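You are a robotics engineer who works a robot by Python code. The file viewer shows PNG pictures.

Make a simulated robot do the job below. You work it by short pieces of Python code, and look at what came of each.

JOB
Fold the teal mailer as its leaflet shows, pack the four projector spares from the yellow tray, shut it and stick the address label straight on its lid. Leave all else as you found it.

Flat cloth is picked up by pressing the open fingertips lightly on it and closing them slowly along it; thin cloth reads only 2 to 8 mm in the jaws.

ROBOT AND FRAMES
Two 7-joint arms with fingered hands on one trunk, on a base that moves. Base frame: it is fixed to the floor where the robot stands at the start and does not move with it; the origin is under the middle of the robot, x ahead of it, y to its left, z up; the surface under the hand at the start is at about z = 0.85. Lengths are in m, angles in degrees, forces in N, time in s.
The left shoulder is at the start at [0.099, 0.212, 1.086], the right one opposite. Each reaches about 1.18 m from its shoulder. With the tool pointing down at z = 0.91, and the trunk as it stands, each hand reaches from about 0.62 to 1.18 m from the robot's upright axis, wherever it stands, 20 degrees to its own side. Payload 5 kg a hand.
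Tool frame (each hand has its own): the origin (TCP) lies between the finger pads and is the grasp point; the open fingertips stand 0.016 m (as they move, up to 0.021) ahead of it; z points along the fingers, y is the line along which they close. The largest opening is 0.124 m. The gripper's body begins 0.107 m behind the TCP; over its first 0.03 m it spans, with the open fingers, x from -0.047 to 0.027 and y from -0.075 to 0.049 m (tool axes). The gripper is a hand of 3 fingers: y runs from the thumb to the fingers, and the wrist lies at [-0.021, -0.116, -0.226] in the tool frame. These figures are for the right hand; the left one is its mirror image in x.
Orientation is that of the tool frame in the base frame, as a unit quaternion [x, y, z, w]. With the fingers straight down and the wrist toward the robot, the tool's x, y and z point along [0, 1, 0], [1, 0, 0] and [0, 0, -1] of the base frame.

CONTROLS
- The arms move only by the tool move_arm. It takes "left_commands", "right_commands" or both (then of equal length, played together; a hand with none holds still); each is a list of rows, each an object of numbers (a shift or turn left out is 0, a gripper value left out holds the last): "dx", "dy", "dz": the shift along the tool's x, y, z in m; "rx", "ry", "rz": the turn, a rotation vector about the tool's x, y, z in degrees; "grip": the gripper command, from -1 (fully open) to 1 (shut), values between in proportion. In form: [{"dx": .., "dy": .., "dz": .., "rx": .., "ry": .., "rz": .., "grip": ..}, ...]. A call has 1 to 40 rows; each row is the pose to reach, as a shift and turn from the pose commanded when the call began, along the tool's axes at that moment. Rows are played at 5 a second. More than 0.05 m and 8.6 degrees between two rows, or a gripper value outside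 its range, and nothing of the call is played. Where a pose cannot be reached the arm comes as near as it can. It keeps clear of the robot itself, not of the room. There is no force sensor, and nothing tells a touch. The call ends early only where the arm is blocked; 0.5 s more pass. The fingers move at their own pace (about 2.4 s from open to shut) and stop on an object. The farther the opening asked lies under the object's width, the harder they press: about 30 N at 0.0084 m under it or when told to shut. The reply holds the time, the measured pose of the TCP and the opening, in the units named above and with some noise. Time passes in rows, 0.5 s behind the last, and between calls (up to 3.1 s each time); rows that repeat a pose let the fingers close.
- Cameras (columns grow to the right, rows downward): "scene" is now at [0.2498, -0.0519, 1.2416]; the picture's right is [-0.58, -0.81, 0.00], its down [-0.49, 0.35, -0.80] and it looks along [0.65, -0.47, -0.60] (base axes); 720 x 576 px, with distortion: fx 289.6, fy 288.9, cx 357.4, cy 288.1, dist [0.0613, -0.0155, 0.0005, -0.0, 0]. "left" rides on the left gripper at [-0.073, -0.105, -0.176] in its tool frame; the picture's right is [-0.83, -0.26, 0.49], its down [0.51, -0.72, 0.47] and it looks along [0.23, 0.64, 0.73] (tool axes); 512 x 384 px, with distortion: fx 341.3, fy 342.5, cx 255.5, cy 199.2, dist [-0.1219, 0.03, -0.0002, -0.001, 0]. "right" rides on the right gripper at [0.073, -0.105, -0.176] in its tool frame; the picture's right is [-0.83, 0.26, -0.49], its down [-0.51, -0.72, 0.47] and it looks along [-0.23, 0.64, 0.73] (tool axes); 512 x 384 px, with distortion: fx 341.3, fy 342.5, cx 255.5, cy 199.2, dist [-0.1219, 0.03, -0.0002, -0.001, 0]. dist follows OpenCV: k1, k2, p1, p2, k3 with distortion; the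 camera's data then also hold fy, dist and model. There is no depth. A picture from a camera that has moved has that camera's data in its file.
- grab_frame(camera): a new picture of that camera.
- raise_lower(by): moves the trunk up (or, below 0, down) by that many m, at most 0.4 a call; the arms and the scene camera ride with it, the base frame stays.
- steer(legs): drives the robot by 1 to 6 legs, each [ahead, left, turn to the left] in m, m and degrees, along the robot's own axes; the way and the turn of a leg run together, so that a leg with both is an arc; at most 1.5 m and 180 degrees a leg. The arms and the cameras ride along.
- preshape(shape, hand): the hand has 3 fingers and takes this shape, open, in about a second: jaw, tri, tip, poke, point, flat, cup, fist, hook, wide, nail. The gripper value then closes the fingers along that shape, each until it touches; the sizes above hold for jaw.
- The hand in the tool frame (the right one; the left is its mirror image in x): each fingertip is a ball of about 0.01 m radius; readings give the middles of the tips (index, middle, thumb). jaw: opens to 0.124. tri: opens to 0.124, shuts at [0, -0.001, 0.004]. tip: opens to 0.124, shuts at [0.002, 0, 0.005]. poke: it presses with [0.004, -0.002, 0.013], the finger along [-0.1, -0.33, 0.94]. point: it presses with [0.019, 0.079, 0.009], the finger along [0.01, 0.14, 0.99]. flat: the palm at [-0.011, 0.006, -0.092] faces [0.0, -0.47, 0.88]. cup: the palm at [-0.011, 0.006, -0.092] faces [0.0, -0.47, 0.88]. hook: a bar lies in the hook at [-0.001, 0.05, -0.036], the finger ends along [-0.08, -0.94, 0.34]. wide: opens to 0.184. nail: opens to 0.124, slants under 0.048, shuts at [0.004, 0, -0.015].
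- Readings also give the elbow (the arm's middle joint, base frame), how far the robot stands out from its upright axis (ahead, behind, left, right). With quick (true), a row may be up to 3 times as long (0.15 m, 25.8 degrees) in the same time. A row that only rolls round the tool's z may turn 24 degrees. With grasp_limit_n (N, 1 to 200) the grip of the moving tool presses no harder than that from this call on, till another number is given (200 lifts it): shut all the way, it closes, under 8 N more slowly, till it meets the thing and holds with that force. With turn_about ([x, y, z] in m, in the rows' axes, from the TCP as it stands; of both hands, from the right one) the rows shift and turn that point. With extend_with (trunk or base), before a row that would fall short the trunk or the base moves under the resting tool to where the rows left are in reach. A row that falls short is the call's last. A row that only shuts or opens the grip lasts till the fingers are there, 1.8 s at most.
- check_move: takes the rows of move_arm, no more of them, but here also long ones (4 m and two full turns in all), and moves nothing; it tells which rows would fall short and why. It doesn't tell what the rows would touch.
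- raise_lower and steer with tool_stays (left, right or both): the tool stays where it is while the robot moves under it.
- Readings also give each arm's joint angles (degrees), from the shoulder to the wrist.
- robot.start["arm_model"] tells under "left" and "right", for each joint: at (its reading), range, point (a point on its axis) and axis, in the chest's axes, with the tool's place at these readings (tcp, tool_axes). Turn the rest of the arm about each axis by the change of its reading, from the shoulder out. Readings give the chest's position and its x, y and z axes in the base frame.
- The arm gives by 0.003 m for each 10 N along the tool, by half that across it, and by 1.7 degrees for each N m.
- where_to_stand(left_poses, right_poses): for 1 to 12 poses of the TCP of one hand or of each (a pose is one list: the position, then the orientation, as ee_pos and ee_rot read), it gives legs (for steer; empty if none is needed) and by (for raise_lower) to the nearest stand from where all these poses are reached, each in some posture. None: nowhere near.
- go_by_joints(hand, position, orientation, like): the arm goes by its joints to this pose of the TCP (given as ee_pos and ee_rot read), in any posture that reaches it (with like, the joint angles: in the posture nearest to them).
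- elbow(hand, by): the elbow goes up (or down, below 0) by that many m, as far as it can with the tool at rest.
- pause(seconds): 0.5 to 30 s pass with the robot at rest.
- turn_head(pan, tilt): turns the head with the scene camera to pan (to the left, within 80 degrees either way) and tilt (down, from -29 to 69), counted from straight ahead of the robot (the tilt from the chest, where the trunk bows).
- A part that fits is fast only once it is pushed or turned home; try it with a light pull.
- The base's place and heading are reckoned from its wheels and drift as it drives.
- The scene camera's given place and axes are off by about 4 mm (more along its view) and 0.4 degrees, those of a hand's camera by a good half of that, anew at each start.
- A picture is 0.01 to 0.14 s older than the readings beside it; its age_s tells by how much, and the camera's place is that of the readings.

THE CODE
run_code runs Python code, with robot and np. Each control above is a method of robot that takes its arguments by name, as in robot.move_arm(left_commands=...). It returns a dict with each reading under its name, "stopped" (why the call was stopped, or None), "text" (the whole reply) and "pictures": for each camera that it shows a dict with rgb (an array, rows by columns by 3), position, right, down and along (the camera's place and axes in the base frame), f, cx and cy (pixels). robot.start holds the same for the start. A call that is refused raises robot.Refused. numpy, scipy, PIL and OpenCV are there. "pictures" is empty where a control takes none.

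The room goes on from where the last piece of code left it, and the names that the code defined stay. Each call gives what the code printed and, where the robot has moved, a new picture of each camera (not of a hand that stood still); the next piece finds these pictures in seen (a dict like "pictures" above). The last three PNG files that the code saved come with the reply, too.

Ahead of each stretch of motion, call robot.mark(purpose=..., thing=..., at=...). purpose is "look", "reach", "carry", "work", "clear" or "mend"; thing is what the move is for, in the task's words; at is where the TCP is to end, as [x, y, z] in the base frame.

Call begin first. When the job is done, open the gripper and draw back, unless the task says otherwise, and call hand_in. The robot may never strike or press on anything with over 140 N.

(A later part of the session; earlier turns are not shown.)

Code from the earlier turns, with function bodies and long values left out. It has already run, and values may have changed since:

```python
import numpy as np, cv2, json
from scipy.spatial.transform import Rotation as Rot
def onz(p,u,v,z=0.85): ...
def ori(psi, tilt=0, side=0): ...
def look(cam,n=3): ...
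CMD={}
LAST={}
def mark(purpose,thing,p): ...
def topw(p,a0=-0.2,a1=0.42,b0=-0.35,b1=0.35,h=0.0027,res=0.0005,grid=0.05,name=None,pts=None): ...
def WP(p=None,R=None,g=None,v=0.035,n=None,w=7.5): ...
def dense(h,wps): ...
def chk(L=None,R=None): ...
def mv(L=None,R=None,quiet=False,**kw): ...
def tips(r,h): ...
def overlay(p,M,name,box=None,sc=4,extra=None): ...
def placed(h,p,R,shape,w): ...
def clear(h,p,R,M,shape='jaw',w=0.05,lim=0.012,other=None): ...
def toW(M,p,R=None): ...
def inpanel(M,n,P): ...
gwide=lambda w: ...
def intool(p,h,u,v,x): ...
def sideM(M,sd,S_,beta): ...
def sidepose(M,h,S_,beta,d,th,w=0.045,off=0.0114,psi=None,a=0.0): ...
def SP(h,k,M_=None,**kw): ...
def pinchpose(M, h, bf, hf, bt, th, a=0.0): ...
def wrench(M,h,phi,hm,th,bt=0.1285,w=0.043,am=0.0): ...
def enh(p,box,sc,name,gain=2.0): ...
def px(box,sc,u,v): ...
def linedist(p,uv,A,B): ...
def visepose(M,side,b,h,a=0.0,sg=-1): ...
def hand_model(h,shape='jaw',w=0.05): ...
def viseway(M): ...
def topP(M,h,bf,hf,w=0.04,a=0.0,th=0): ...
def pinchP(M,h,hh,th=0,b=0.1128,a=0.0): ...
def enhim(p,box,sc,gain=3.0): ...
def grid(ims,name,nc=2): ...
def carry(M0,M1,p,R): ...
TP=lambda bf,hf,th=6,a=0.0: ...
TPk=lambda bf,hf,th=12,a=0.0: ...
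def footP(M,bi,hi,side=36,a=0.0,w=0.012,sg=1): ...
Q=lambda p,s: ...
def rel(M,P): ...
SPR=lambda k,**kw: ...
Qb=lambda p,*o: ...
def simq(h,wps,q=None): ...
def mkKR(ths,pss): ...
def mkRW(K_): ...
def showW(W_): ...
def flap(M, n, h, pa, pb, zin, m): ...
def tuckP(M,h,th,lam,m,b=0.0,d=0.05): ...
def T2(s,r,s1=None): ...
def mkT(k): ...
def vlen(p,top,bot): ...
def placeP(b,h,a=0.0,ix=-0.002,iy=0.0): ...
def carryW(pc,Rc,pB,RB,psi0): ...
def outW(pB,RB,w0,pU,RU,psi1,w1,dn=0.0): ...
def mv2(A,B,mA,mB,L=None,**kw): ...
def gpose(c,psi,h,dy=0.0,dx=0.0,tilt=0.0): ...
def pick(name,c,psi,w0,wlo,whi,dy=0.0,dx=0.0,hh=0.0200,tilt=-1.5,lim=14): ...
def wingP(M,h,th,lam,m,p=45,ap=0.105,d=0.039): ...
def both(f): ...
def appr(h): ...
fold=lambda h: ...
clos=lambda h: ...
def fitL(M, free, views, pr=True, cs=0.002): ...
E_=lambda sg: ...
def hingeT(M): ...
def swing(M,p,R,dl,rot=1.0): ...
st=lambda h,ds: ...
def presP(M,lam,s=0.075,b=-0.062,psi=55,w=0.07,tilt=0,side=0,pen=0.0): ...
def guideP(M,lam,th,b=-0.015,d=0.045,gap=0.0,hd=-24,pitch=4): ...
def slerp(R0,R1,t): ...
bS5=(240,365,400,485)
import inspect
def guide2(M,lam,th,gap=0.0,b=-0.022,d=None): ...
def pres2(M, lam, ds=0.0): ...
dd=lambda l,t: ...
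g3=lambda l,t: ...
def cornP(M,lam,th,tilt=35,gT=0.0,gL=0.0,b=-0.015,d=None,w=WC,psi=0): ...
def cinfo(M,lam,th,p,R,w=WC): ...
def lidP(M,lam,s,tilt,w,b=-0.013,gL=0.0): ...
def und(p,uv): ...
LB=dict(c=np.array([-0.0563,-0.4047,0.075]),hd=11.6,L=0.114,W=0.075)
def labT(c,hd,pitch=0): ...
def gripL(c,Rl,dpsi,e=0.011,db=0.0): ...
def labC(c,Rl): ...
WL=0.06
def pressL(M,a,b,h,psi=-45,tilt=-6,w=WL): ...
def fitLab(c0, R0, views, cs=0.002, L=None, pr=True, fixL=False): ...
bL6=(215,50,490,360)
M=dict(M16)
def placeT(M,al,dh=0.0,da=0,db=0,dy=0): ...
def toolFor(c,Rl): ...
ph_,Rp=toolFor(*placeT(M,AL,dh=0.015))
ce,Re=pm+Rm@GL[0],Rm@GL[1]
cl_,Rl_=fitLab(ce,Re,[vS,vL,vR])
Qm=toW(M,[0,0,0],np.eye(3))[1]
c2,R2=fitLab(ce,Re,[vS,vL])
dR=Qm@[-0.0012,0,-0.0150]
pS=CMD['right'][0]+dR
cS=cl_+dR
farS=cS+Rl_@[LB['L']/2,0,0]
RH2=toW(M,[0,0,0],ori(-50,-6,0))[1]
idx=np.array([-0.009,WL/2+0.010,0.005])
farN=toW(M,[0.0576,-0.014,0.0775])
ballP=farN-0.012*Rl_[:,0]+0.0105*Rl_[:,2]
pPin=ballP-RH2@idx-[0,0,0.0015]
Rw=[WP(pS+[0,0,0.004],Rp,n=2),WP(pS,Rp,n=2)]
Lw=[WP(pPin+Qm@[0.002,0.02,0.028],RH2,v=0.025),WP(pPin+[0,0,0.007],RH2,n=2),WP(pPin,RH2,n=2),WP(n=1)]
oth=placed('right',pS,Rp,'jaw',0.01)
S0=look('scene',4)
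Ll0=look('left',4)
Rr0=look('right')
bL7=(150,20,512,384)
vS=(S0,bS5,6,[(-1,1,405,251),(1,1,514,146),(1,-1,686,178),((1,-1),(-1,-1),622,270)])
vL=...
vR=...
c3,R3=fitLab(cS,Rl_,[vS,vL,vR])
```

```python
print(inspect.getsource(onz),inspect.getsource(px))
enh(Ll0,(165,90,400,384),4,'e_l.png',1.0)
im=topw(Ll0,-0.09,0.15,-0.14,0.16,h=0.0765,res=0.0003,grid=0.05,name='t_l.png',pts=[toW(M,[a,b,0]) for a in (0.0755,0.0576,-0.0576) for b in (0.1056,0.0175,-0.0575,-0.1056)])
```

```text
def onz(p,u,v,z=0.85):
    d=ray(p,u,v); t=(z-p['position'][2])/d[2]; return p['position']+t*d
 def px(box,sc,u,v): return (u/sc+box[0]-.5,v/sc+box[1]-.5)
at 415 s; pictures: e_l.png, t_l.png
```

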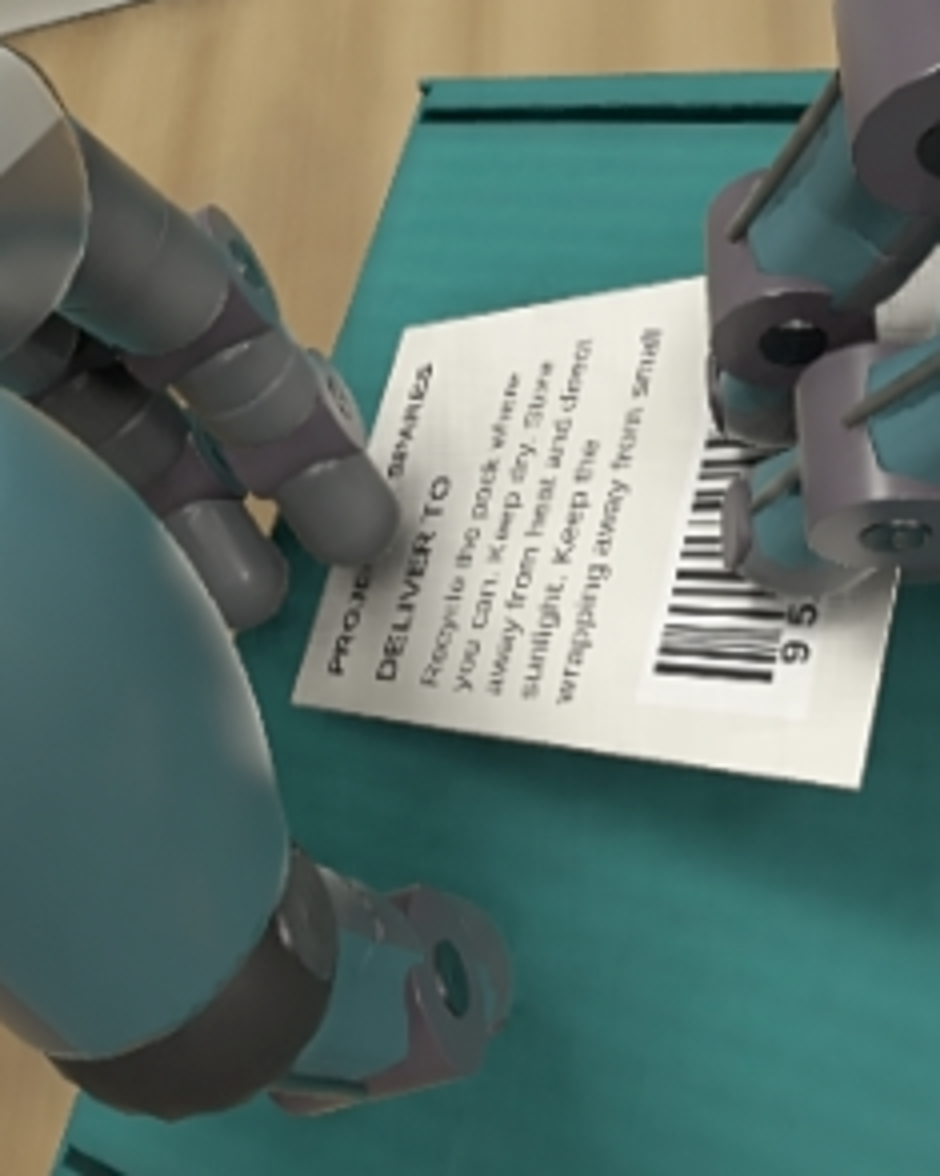

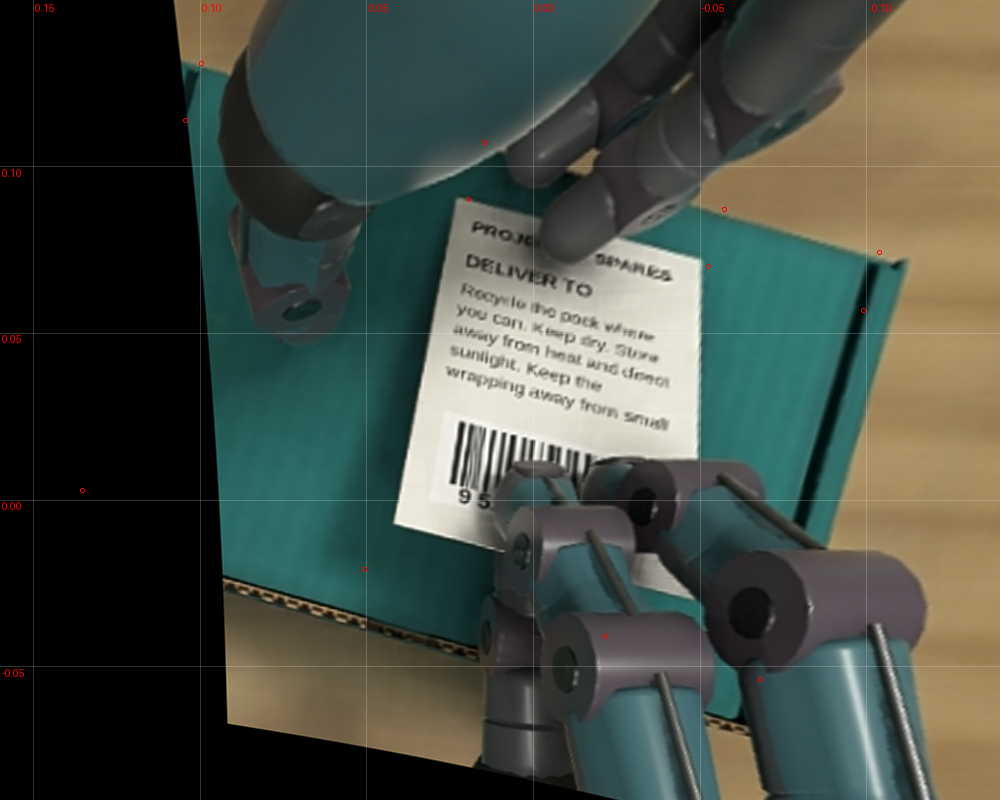

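```python
piv=toW(M,[0.048,-0.013,0.08]);Qz=Rot.from_euler('z',-1.6,degrees=True).as_matrix()
pS2=piv+Qz@(pS-piv);Rp2=Qz@Rp;print(rel(M,pS2)-rel(M,pS))
mark('carry','address label (square it on the lid)',pS2)
r=mv(R=[WP(pS2,Rp2,n=2)])
S0=look('scene',4);Ll0=look('left',4);Rr0=look('right')
enh(Ll0,(165,90,420,384),4,'e_l.png',1.0)
im=topw(Ll0,-0.09,0.15,-0.14,0.16,h=0.0765,res=0.0003,grid=0.05,name='t_l.png')
```

```text
[-0.0002  0.0025  0.    ]
t 416.2 stopped None
  left [0.0655 0.0313 0.1033] err mm [-1.   0.6  4. ] deg [-0.6  0.1  0.2] w 0.0592 q [95, 35, -61, 85, 82, -74, -23] elb [-0.29  0.4   0.25]
  right [-0.0131  0.0101  0.1138] err mm [0.4 0.2 0. ] deg [ 0.2 -0.3  0.1] w 0.0002 q [43, 12, -48, 110, 103, 50, -95] elb [-0.53 -0.34 -0.06]
at 416 s; pictures: scene, e_l.png, t_l.png
```

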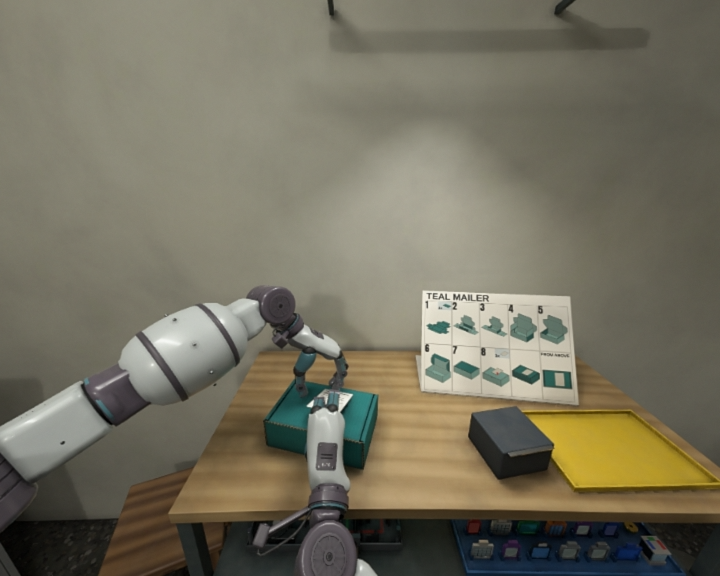

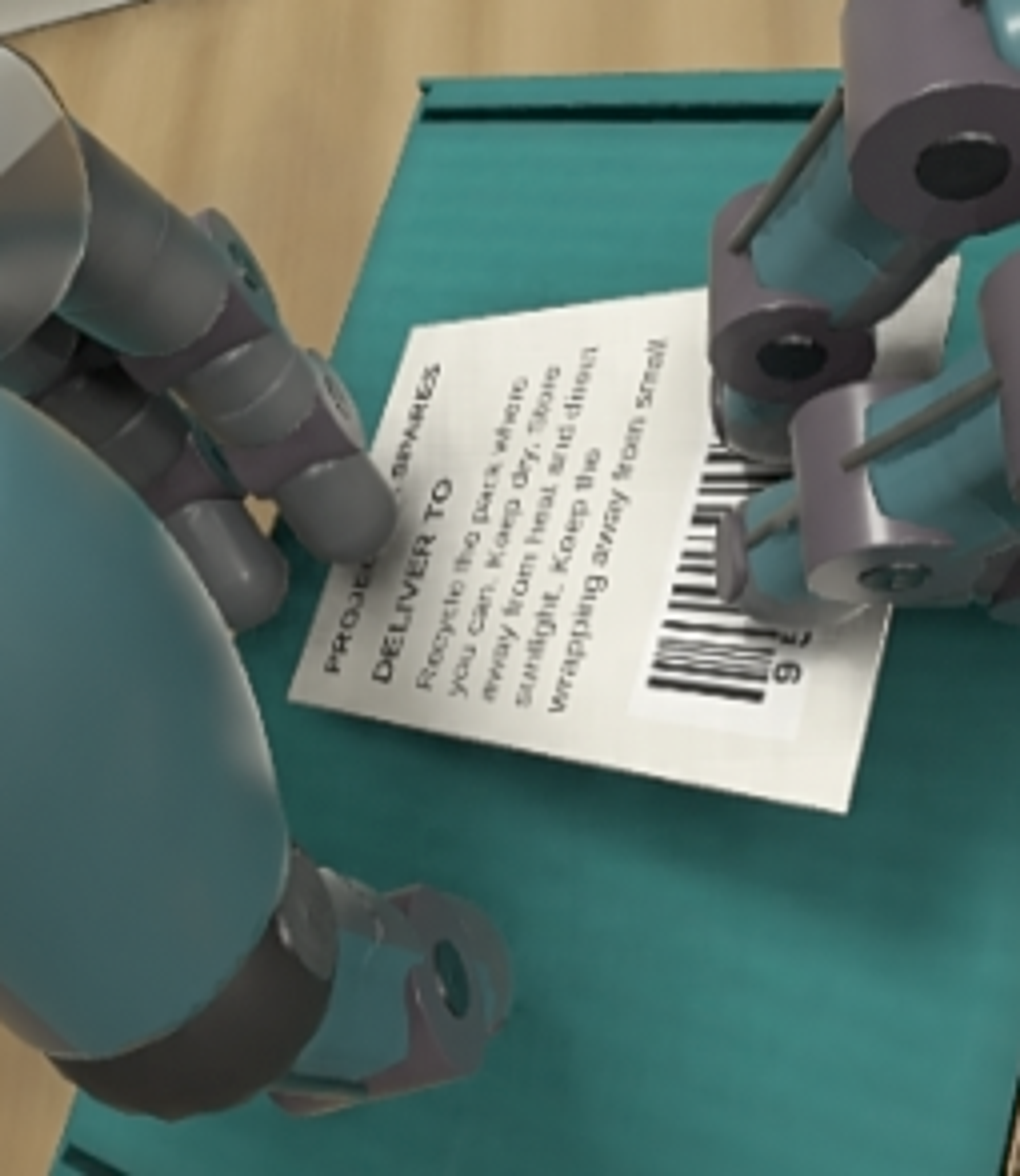

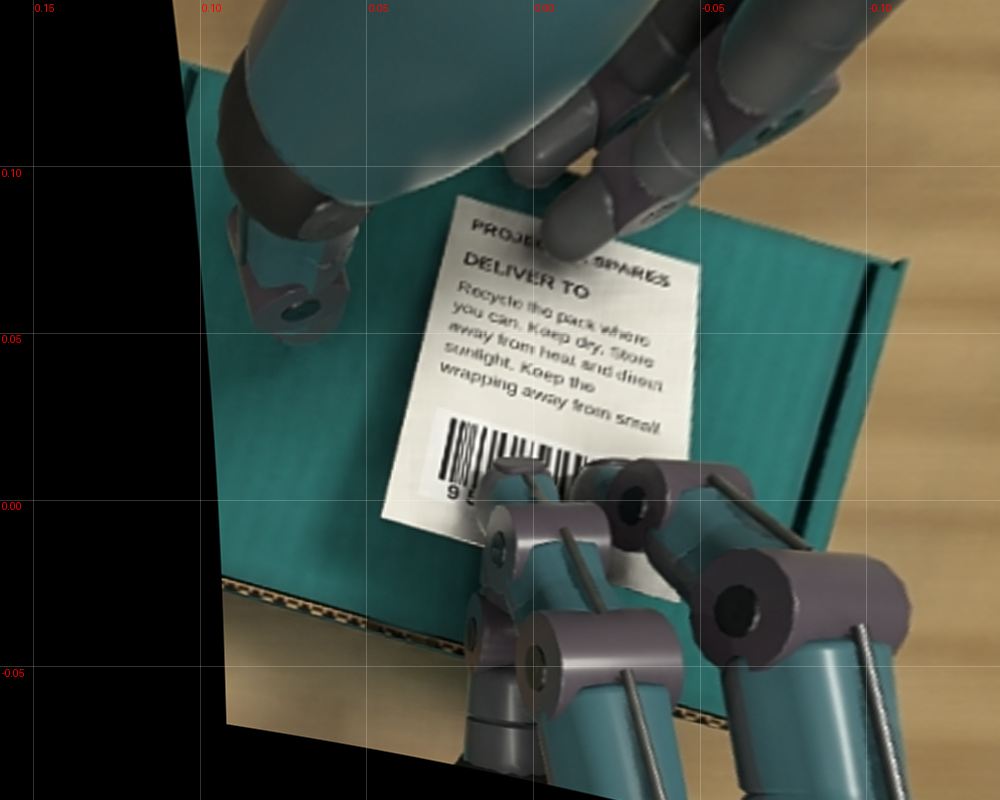

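```python
B=lambda a,b,h:Qm@np.array([a,b,h],float)
pO=pS2+Rp2[:,1]*0.005
Rw=[WP(pO,Rp2,g=gwide(0.014),n=2),WP(n=1),WP(pO+B(-0.012,0,0.0005),Rp2,n=2),WP(pO+B(-0.028,0,-0.004),Rp2,n=2),WP(pO+B(-0.05,0,0.004),Rp2,n=2)]
Lw=[WP(pPin-[0,0,0.0008],RH2,n=3),WP(pPin-[0,0,0.002],RH2,n=2),WP(pPin-[0,0,0.0042],RH2,n=2),WP(n=2)]
for p,R,g in dense('right',Rw): print(rel(M,p),clear('right',p,R,M,'jaw',(1-g)*0.092,0.012))
mark('clear','address label (let go of it)',Rw[-1]['p'])
r=mv(L=Lw,R=Rw)
S0=look('scene',4);Ll0=look('left',4);Rr0=look('right')
enh(S0,bS5,6,'e_s.png',1.0);enh(Ll0,(165,90,480,384),3.5,'e_l.png',1.0)
im=topw(Ll0,-0.09,0.15,-0.14,0.16,h=0.0765,res=0.0003,grid=0.05,name='t_l.png')
```

```text
[-0.0387 -0.0197  0.1162] [('thumb', 'F', 6), ('thumb', 'lid', 6), ('thumb', 'tuck', 6)]
[-0.0379 -0.0197  0.1185] [('thumb', 'F', 7), ('thumb', 'lid', 6), ('thumb', 'tuck', 6)]
[-0.0379 -0.0197  0.1185] [('thumb', 'F', 7), ('thumb', 'lid', 6), ('thumb', 'tuck', 6)]
[-0.0439 -0.0197  0.1188] [('thumb', 'F', 6), ('thumb', 'lid', 7), ('thumb', 'tuck', 7)]
[-0.0499 -0.0197  0.119 ] [('thumb', 'F', 7), ('thumb', 'lid', 9), ('thumb', 'tuck', 9)]
[-0.0579 -0.0197  0.1168] [('thumb', 'F', 8), ('thumb', 'lid', 9), ('thumb', 'tuck', 9)]
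[-0.0659 -0.0197  0.1145] [('thumb', 'F', 9), ('thumb', 'lid', 10), ('thumb', 'tuck', 10)]
[-0.0769 -0.0197  0.1185] []
[-0.0879 -0.0197  0.1225] []
t 418.5 stopped None
  left [0.0651 0.0303 0.0965] err mm [-1.4 -0.4  1.4] deg [-0.3  0.2  0.2] w 0.0598 q [94, 35, -61, 84, 82, -74, -23] elb [-0.29  0.39  0.25]
  right [-0.0598  0.0245  0.1225] err mm [ 0.2  1.6 -0. ] deg [ 0.1 -0.2  0. ] w 0.0137 q [40, 11, -50, 115, 102, 52, -99] elb [-0.55 -0.33 -0.07]
at 418 s; pictures: scene, right, left, e_s.png, e_l.png, t_l.png
```

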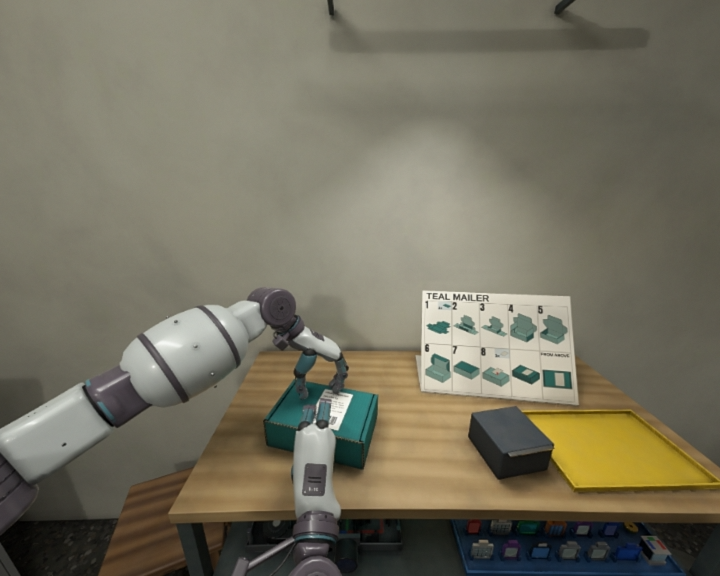

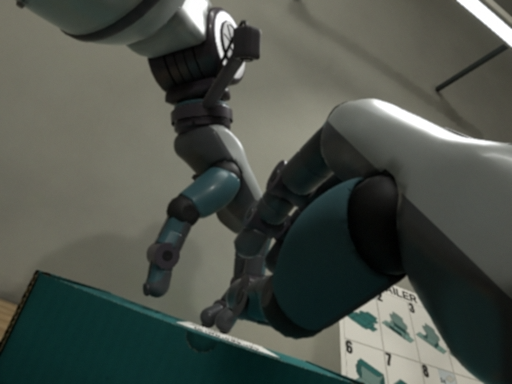

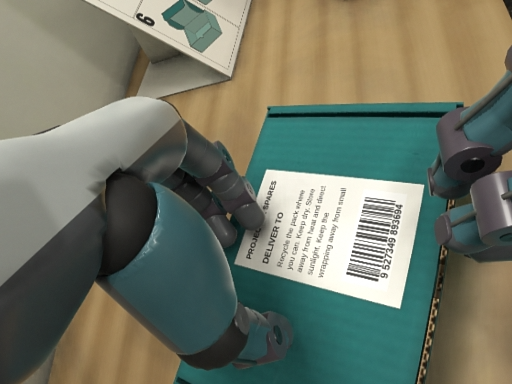

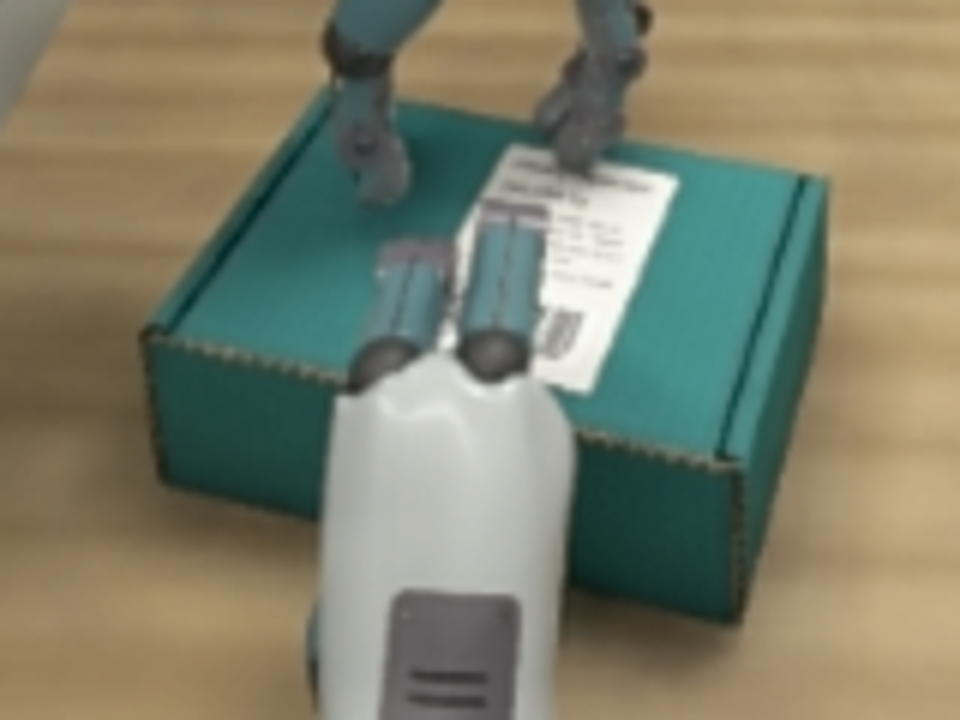

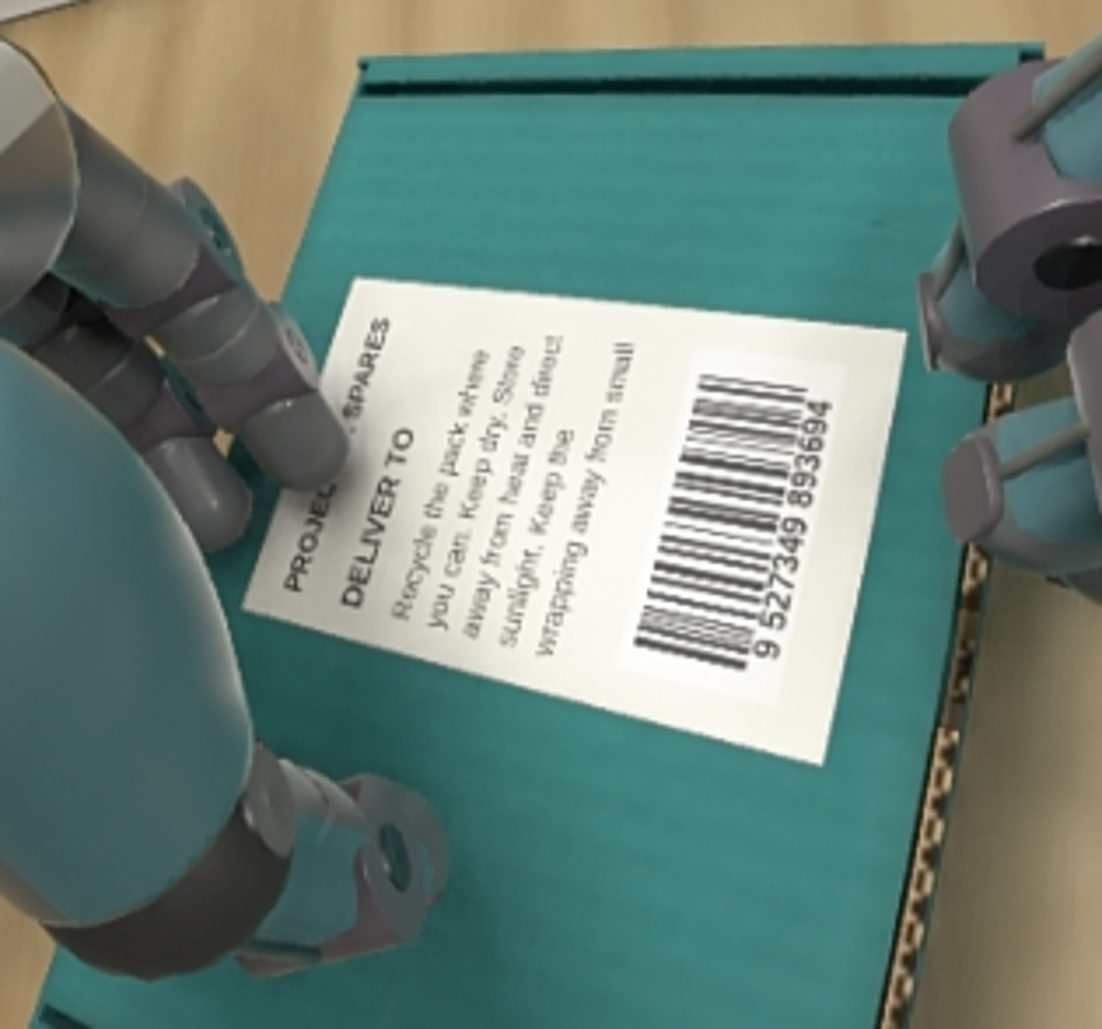

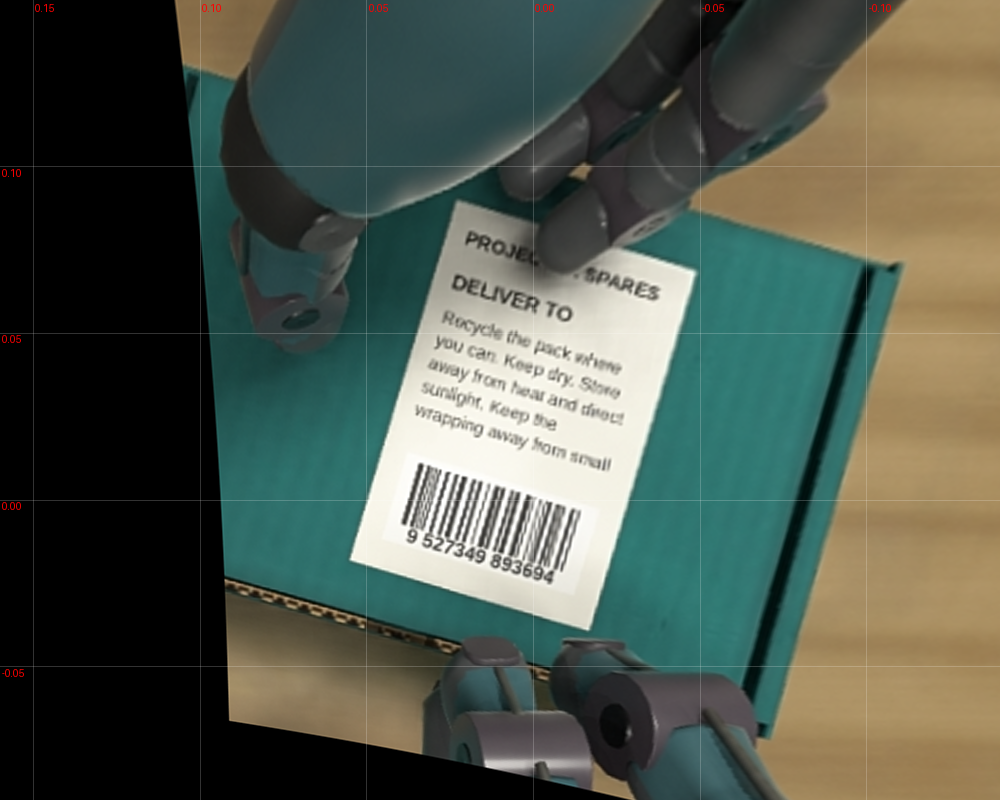

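```python
def labNow(p,box,sc,uv,h=0.0765):
    P=np.array([onz(p,*px(box,sc,u,v),h) for u,v in uv]);return rel(M,P)
print(labNow(Ll0,(165,90,480,384),3.5,[(243,609),(356,277),(907,331),(823,766)]))
def dab(a,b,hT): 
    p=toW(M,[a,b,0])-RH2@idx;p[2]=hT;return p
p0=CMD['left'][0].copy();UP=0.1005
Lw=[WP(np.r_[p0[:2],UP],RH2,n=1),WP(dab(0.025,-0.027,UP),RH2,n=2),WP(dab(0.025,-0.027,0.0945),RH2,n=1),WP(dab(0.025,-0.027,0.0895),RH2,n=1),WP(n=2),
    WP(dab(0.025,-0.027,UP),RH2,n=1),WP(dab(-0.010,-0.027,UP-0.001),RH2,n=2),WP(dab(-0.010,-0.027,0.0935),RH2,n=1),WP(dab(-0.010,-0.027,0.0882),RH2,n=1),WP(n=1)]
RR_=ori(20,65,0);pRest=np.array([-0.17,-0.22,0.17])
Rw=[WP(CMD['right'][0]+B(-0.04,-0.015,0.012),Rp2,v=0.03),WP(pRest,RR_,g=gwide(0.09),v=0.03)]
DL,DR=dense('left',Lw),dense('right',Rw)
for i,(p,R,g) in enumerate(DL):
    r_=DR[min(i,len(DR)-1)];c=clear('left',p,R,M,'jaw',WL,0.01,placed('right',r_[0],r_[1],'jaw',(1-r_[2])*0.092));print(i,rel(M,p),[x for x in c if x[0] not in('index','middle') or x[1][:2]=='o_'],clear('right',r_[0],r_[1],M,'jaw',(1-r_[2])*0.092,0.02))
chk(L=Lw,R=Rw)
mark('work','address label (press it onto the lid)',Lw[-2]['p'])
r=mv(L=Lw,R=Rw)
S0=look('scene',4);Ll0=look('left',4)
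enh(S0,bS5,6,'e_s.png',1.0)
im=topw(Ll0,-0.09,0.15,-0.14,0.16,h=0.0755,res=0.0003,grid=0.05,name='t_l.png')
```

```text
[[ 0.0564  0.021   0.0765]
 [ 0.0553 -0.0543  0.0765]
 [-0.057  -0.0522  0.0765]
 [-0.0561  0.0229  0.0765]]
0 [0.0319 0.0218 0.1005] [] []
1 [0.0193 0.0154 0.1005] [] []
2 [0.0067 0.0089 0.1005] [] []
3 [0.0067 0.0089 0.0945] [('thumb', 'lid', 9)] []
4 [0.0067 0.0089 0.0895] [('thumb', 'lid', 4)] []
5 [0.0067 0.0089 0.0895] [('thumb', 'lid', 4)] []
6 [0.0067 0.0089 0.0895] [('thumb', 'lid', 4)] []
7 [0.0067 0.0089 0.1005] [] []
8 [-0.0108  0.0089  0.1   ] [] []
9 [-0.0283  0.0089  0.0995] [] []
10 [-0.0283  0.0089  0.0935] [('thumb', 'lid', 8)] []
11 [-0.0283  0.0089  0.0882] [('thumb', 'lid', 3), ('thumb', 'tuck', 10)] []
12 [-0.0283  0.0089  0.0882] [('thumb', 'lid', 3), ('thumb', 'tuck', 10)] []
13 rows: every row is in reach
left fingertips at the last pose, as now bent (base frame): [[0.742, -0.194, 0.929], [0.767, -0.192, 0.929], [0.743, -0.115, 0.939]]
right fingertips at the last pose, as now bent (base frame): [[0.51, -0.329, 1.032], [0.511, -0.354, 1.033], [0.495, -0.338, 1.002]]
t 421.5 stopped None
  left [0.005  0.034  0.0935] err mm [ 0.1 -0.4  5.3] deg [-0.7 -0.5  0.1] w 0.0594 q [91, 40, -61, 96, 80, -73, -17] elb [-0.32  0.43  0.24]
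  right [-0.1699 -0.2203  0.1692] err mm [ 0.1 -0.3 -0.8] deg [ 0.  -0.3 -0.2] w 0.0882 q [23, 59, -28, 142, 126, 36, -85] elb [-0.67 -0.68  0.13]
at 421 s; pictures: scene, right, left, e_s.png, t_l.png
```

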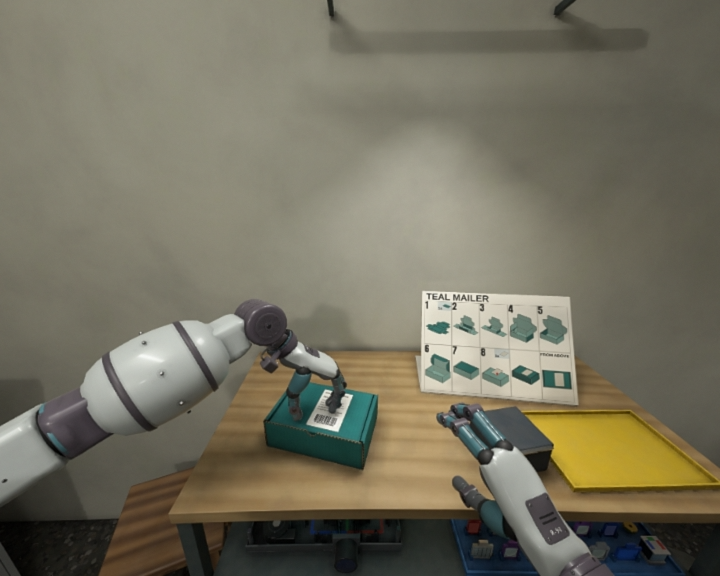

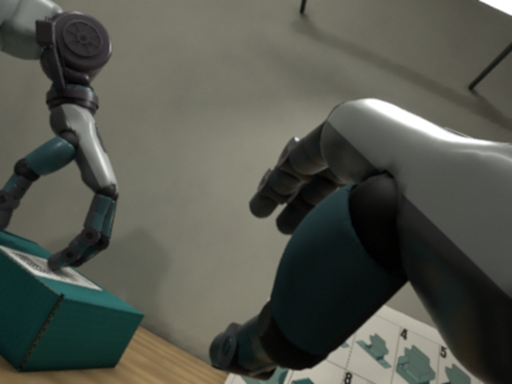

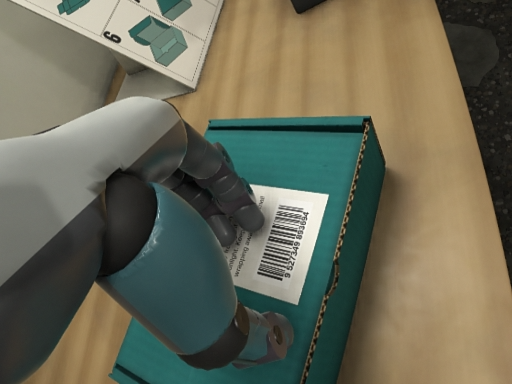

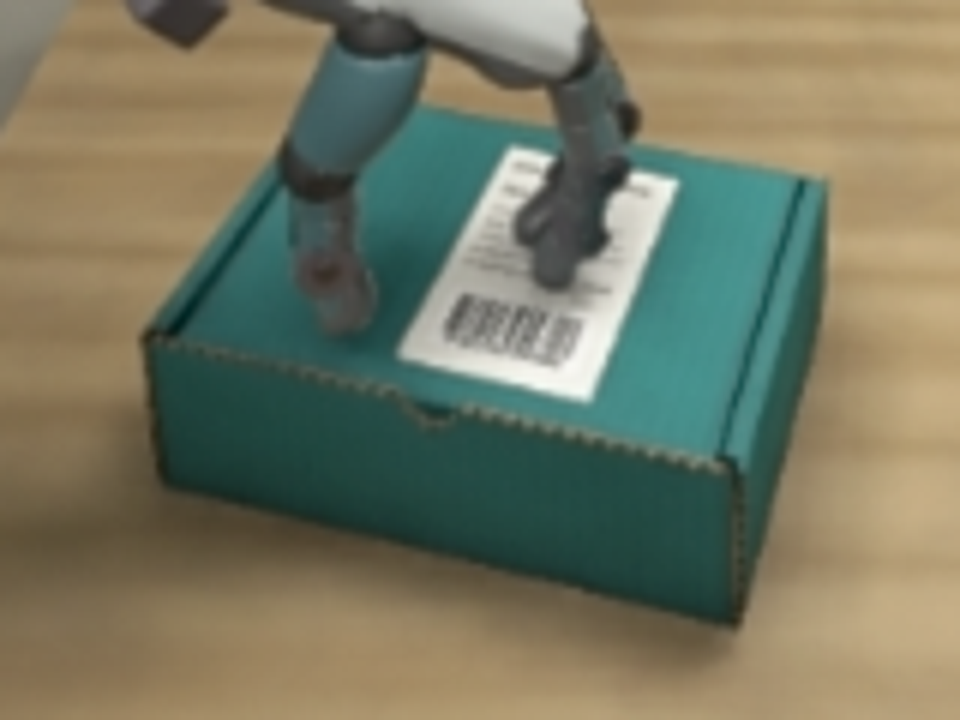

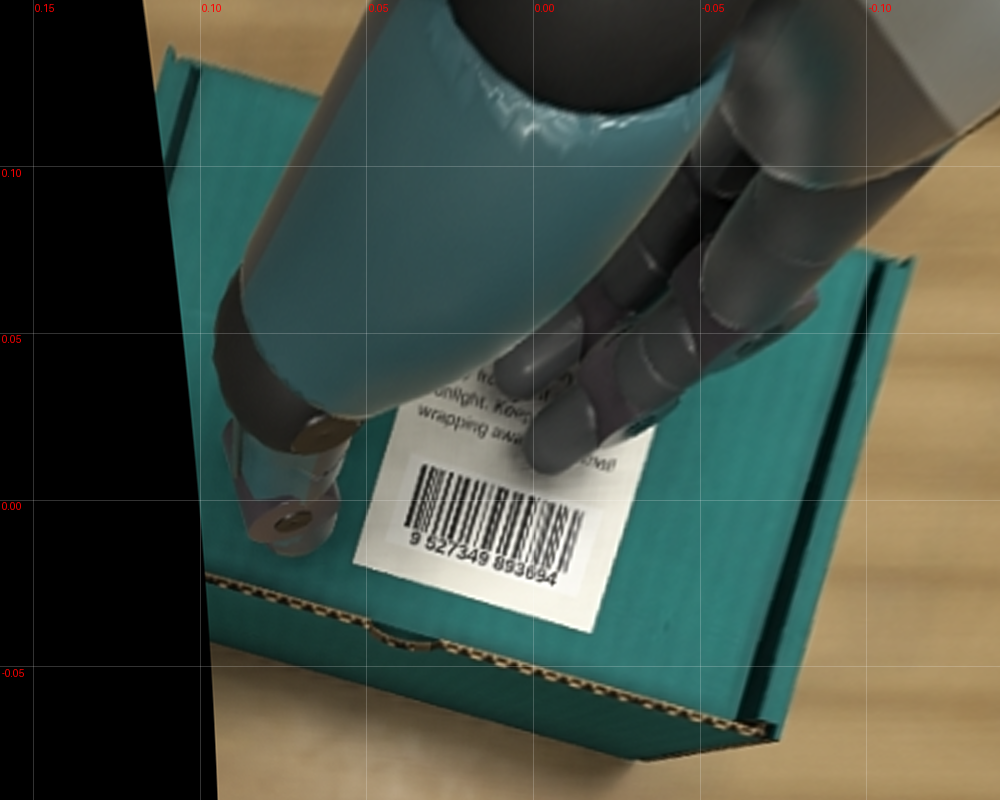

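```python
WN=0.037;RN=toW(M,[0,0,0],ori(-10,20,0))[1]
thb=np.array([0,-(WN/2+0.011),0.004]);idn=np.array([-0.009,WN/2+0.010,0.005])
pN=toW(M,[-0.04,-0.041,0.0838])-RN@idn
pN=pN+B(-0.088-rel(M,pN+RN@thb)[0],0,0)
print('index',rel(M,pN+RN@idn),'thumb',rel(M,pN+RN@thb))
p0=CMD['left'][0].copy()
Lw=[WP(np.r_[p0[:2],0.103],RH2,n=1),WP(pN+B(0.002,0.015,0.030),slerp(RH2,RN,0.65),g=gwide(0.045)),WP(pN+B(-0.005,0,0.012),RN,g=gwide(WN)),WP(pN+B(-0.0005,0,0.001),RN,n=2),WP(pN-[0,0,0.0045],RN,n=1),WP(n=2),
    WP(pN-[0,0,0.003],RN,n=1),WP(pN-[0,0,0.003]+B(-0.0026,0,0.0019),RN,g=gwide(WN-0.011),n=3),WP(n=1)]
for i,(p,R,g) in enumerate(dense('left',Lw)): print(i,rel(M,p),clear('left',p,R,dict(M,lid=92),'jaw',(1-g)*0.092,0.006,placed('right',*CMD['right'],'jaw',0.09)))
chk(L=Lw)
```

```text
index [-0.0356 -0.041   0.0838] thumb [-0.088  -0.0226  0.0649]
0 [-0.0283  0.0089  0.103 ] []
1 [-0.0347  0.0046  0.1042] []
2 [-0.041   0.0004  0.1053] []
3 [-0.0474 -0.0038  0.1065] []
4 [-0.0537 -0.008   0.1076] []
5 [-0.0601 -0.0122  0.1088] []
6 [-0.0624 -0.0172  0.1028] []
7 [-0.0648 -0.0222  0.0968] []
8 [-0.0671 -0.0272  0.0908] []
9 [-0.0648 -0.0272  0.0853] []
10 [-0.0626 -0.0272  0.0798] [('index', 'lid', 1), ('middle', 'lid', 1), ('thumb', 'F', 4)]
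11 [-0.0621 -0.0272  0.0743] [('index', 'lid', -4), ('middle', 'lid', -4), ('thumb', 'F', 3)]
12 [-0.0621 -0.0272  0.0743] [('index', 'lid', -4), ('middle', 'lid', -4), ('thumb', 'F', 3)]
13 [-0.0621 -0.0272  0.0743] [('index', 'lid', -4), ('middle', 'lid', -4), ('thumb', 'F', 3)]
14 [-0.0621 -0.0272  0.0758] [('index', 'lid', -3), ('middle', 'lid', -3), ('thumb', 'F', 3)]
15 [-0.063  -0.0272  0.0764] [('index', 'lid', -3), ('middle', 'lid', -3), ('thumb', 'F', 3), ('thumb', 'tuck', 5)]
16 [-0.0638 -0.0272  0.077 ] [('index', 'lid', -2), ('middle', 'lid', -3), ('thumb', 'F', 2), ('thumb', 'lid', 6), ('thumb', 'tuck', 5)]
17 [-0.0647 -0.0272  0.0777] [('index', 'lid', -2), ('middle', 'lid', -3), ('thumb', 'F', 1), ('thumb', 'lid', 5), ('thumb', 'tuck', 4)]
18 [-0.0647 -0.0272  0.0777] [('index', 'lid', -2), ('middle', 'lid', -3), ('thumb', 'F', 1), ('thumb', 'lid', 5), ('thumb', 'tuck', 4)]
19 rows: every row is in reach
left fingertips at the last pose, as now bent (base frame): [[0.718, -0.195, 0.936], [0.735, -0.179, 0.936], [0.671, -0.138, 0.911]]
at 421 s; pictures: scene
```

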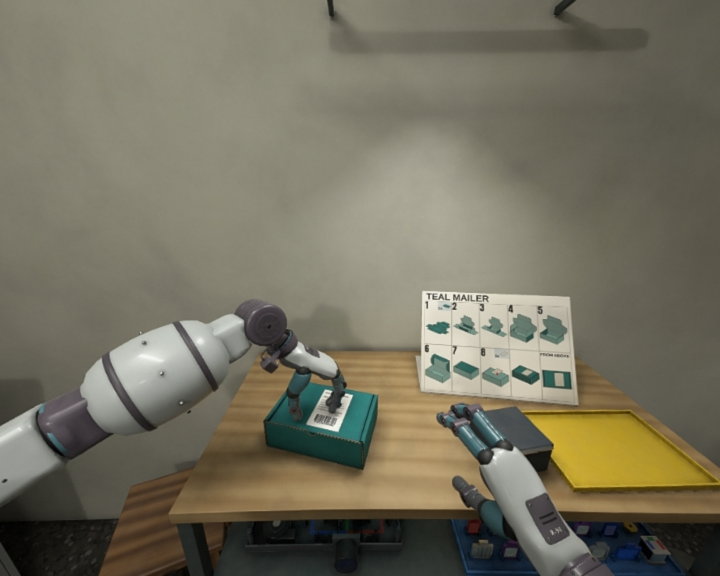

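```python
mark('work','address label (press its near end and smooth it)',Lw[-2]['p'])
r=mv(L=Lw)
print(LAST['left_fingertips'],rel(M,tips(LAST,'left')))
S0=look('scene',4);Ll0=look('left',4)
enh(S0,bS5,6,'e_s.png',1.0)
im=topw(Ll0,-0.09,0.15,-0.14,0.16,h=0.0748,res=0.0003,grid=0.05,name='t_l.png',pts=[toW(M,[a,b,0]) for a,b in ((0.0564,0.021),(0.0553,-0.0543),(-0.057,-0.0522),(-0.0561,0.0229))])
```

```text
t 425.8 stopped None
  left [-0.0415  0.01    0.0795] err mm [-1.8  0.6  1.8] deg [-0.3 -0.5 -0.2] w 0.0247 q [71, 47, -54, 123, 28, -59, 43] elb [-0.42  0.48  0.15]
  right [-0.1697 -0.2199  0.1694] err mm [ 0.3  0.1 -0.6] deg [ 0.  -0.3 -0.2] w 0.0914 q [23, 59, -28, 142, 126, 36, -85] elb [-0.67 -0.68  0.13]
[[-0.0085, 0.0184, 0.0035], [0.0156, 0.02, 0.0035], [-0.0013, -0.0149, 0.0023]] [[-0.0499 -0.0387  0.0827]
 [-0.0441 -0.0153  0.0832]
 [-0.0797 -0.0261  0.0721]]
at 426 s; pictures: scene, right, left, e_s.png, t_l.png
```

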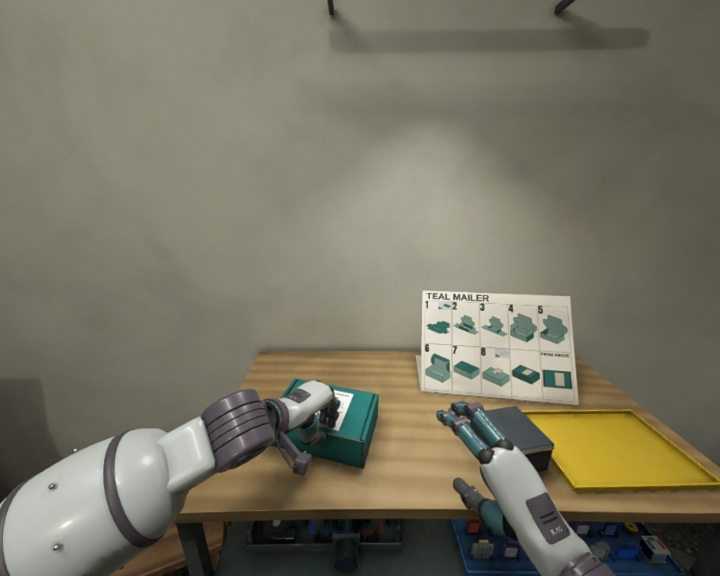

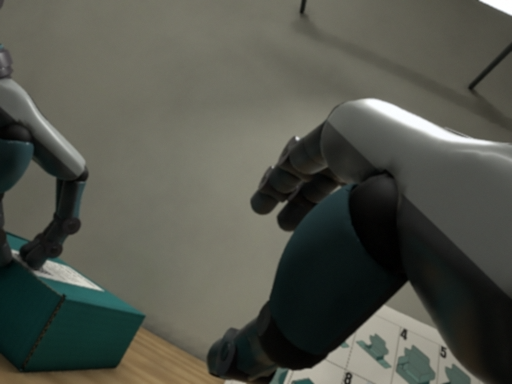

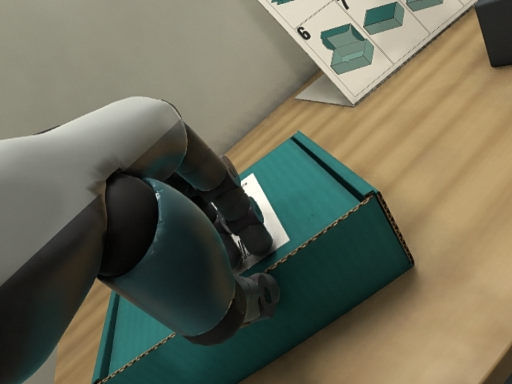

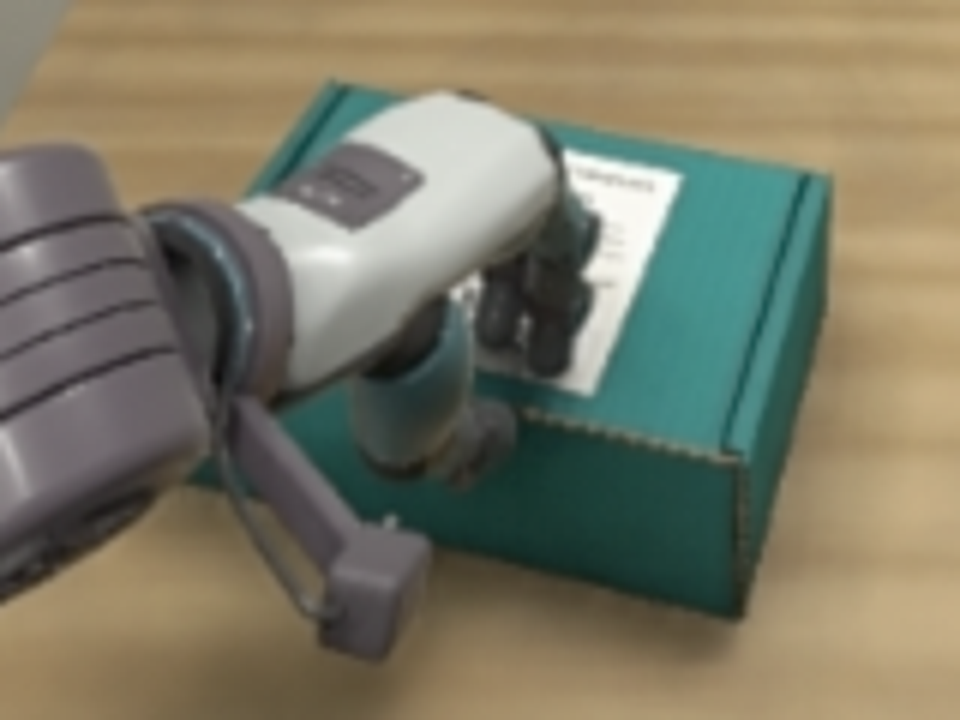

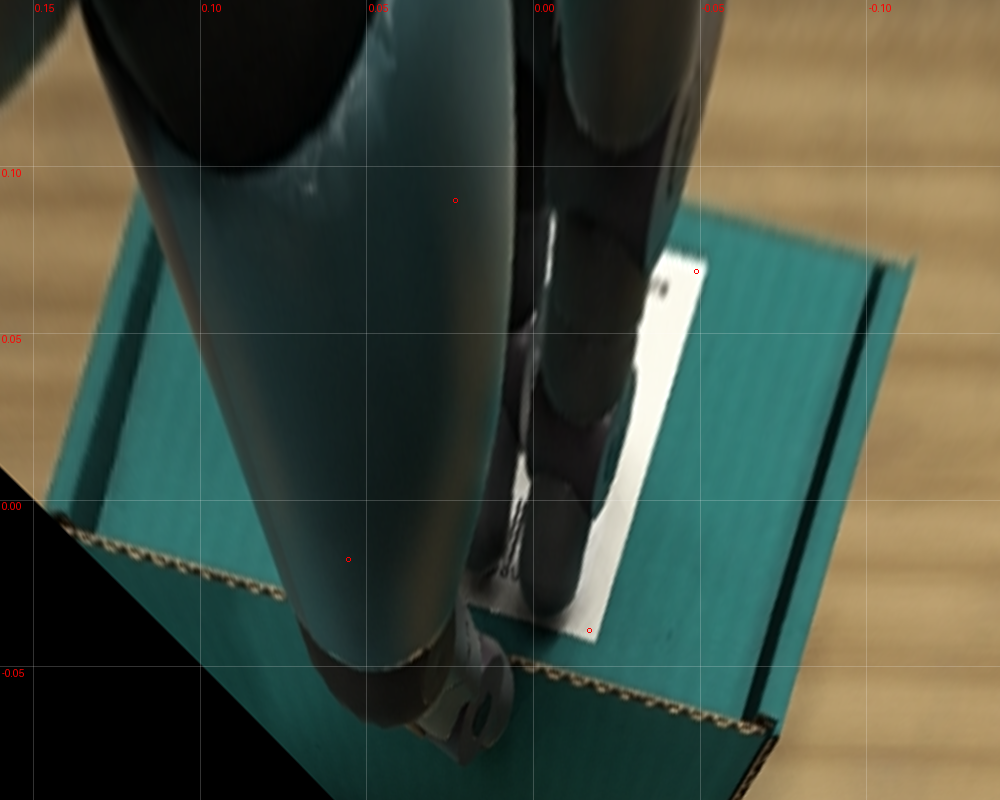

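```python
p0=CMD['left'][0].copy();pE=np.array([-0.12,0.15,0.19]);RE=ori(-30,25,0)
Lw=[WP(p0+B(-0.003,0,0.004),RN,g=gwide(0.032),n=1),WP(p0+B(-0.008,0.002,0.022),RN,g=gwide(0.042),n=1),WP(p0+B(-0.025,0.025,0.06),RN,g=gwide(0.06),v=0.025),WP(pE,RE,g=gwide(0.10),v=0.035),WP(n=1)]
for i,(p,R,g) in enumerate(dense('left',Lw)): print(i,rel(M,p),clear('left',p,R,dict(M,lid=92,a=M['a']+0.002),'jaw',(1-g)*0.092,0.01,placed('right',*CMD['right'],'jaw',0.09)))
mark('clear','mailer (let go and draw back)',pE)
r=mv(L=Lw)
S0=look('scene',6);Ll0=look('left',4);Rr0=look('right',4)
enh(S0,bS5,6,'e_s.png',1.2)
im=topw(S0,-0.16,0.22,-0.85,0.2,h=0.0755,res=0.0008,grid=0.1,name='t_s.png')
enh(Ll0,(0,0,512,384),2.5,'e_l.png',1.2)
```

```text
0 [-0.0677 -0.0272  0.0817] [('index', 'lid', 3), ('middle', 'lid', 3), ('thumb', 'F', 9)]
1 [-0.0727 -0.0252  0.0997] []
2 [-0.0812 -0.0137  0.1187] []
3 [-0.0897 -0.0022  0.1377] []
4 [-0.1122  0.02    0.1507] []
5 [-0.1348  0.0422  0.1638] []
6 [-0.1573  0.0644  0.1769] []
7 [-0.1798  0.0866  0.19  ] []
8 [-0.1798  0.0866  0.19  ] []
t 428.1 stopped None
  left [-0.119   0.1476  0.191 ] err mm [ 1.  -2.4  1. ] deg [ 0.   0.1 -0.1] w 0.0835 q [68, 76, -44, 136, 48, -42, 39] elb [-0.56  0.61  0.3 ]
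  right [-0.1673 -0.2197  0.1681] err mm [ 2.7  0.3 -1.9] deg [ 0.  -0.1 -0.3] w 0.0914 q [23, 59, -28, 142, 126, 36, -85] elb [-0.67 -0.68  0.13]
at 428 s; pictures: scene, left, e_s.png, t_s.png, e_l.png
```

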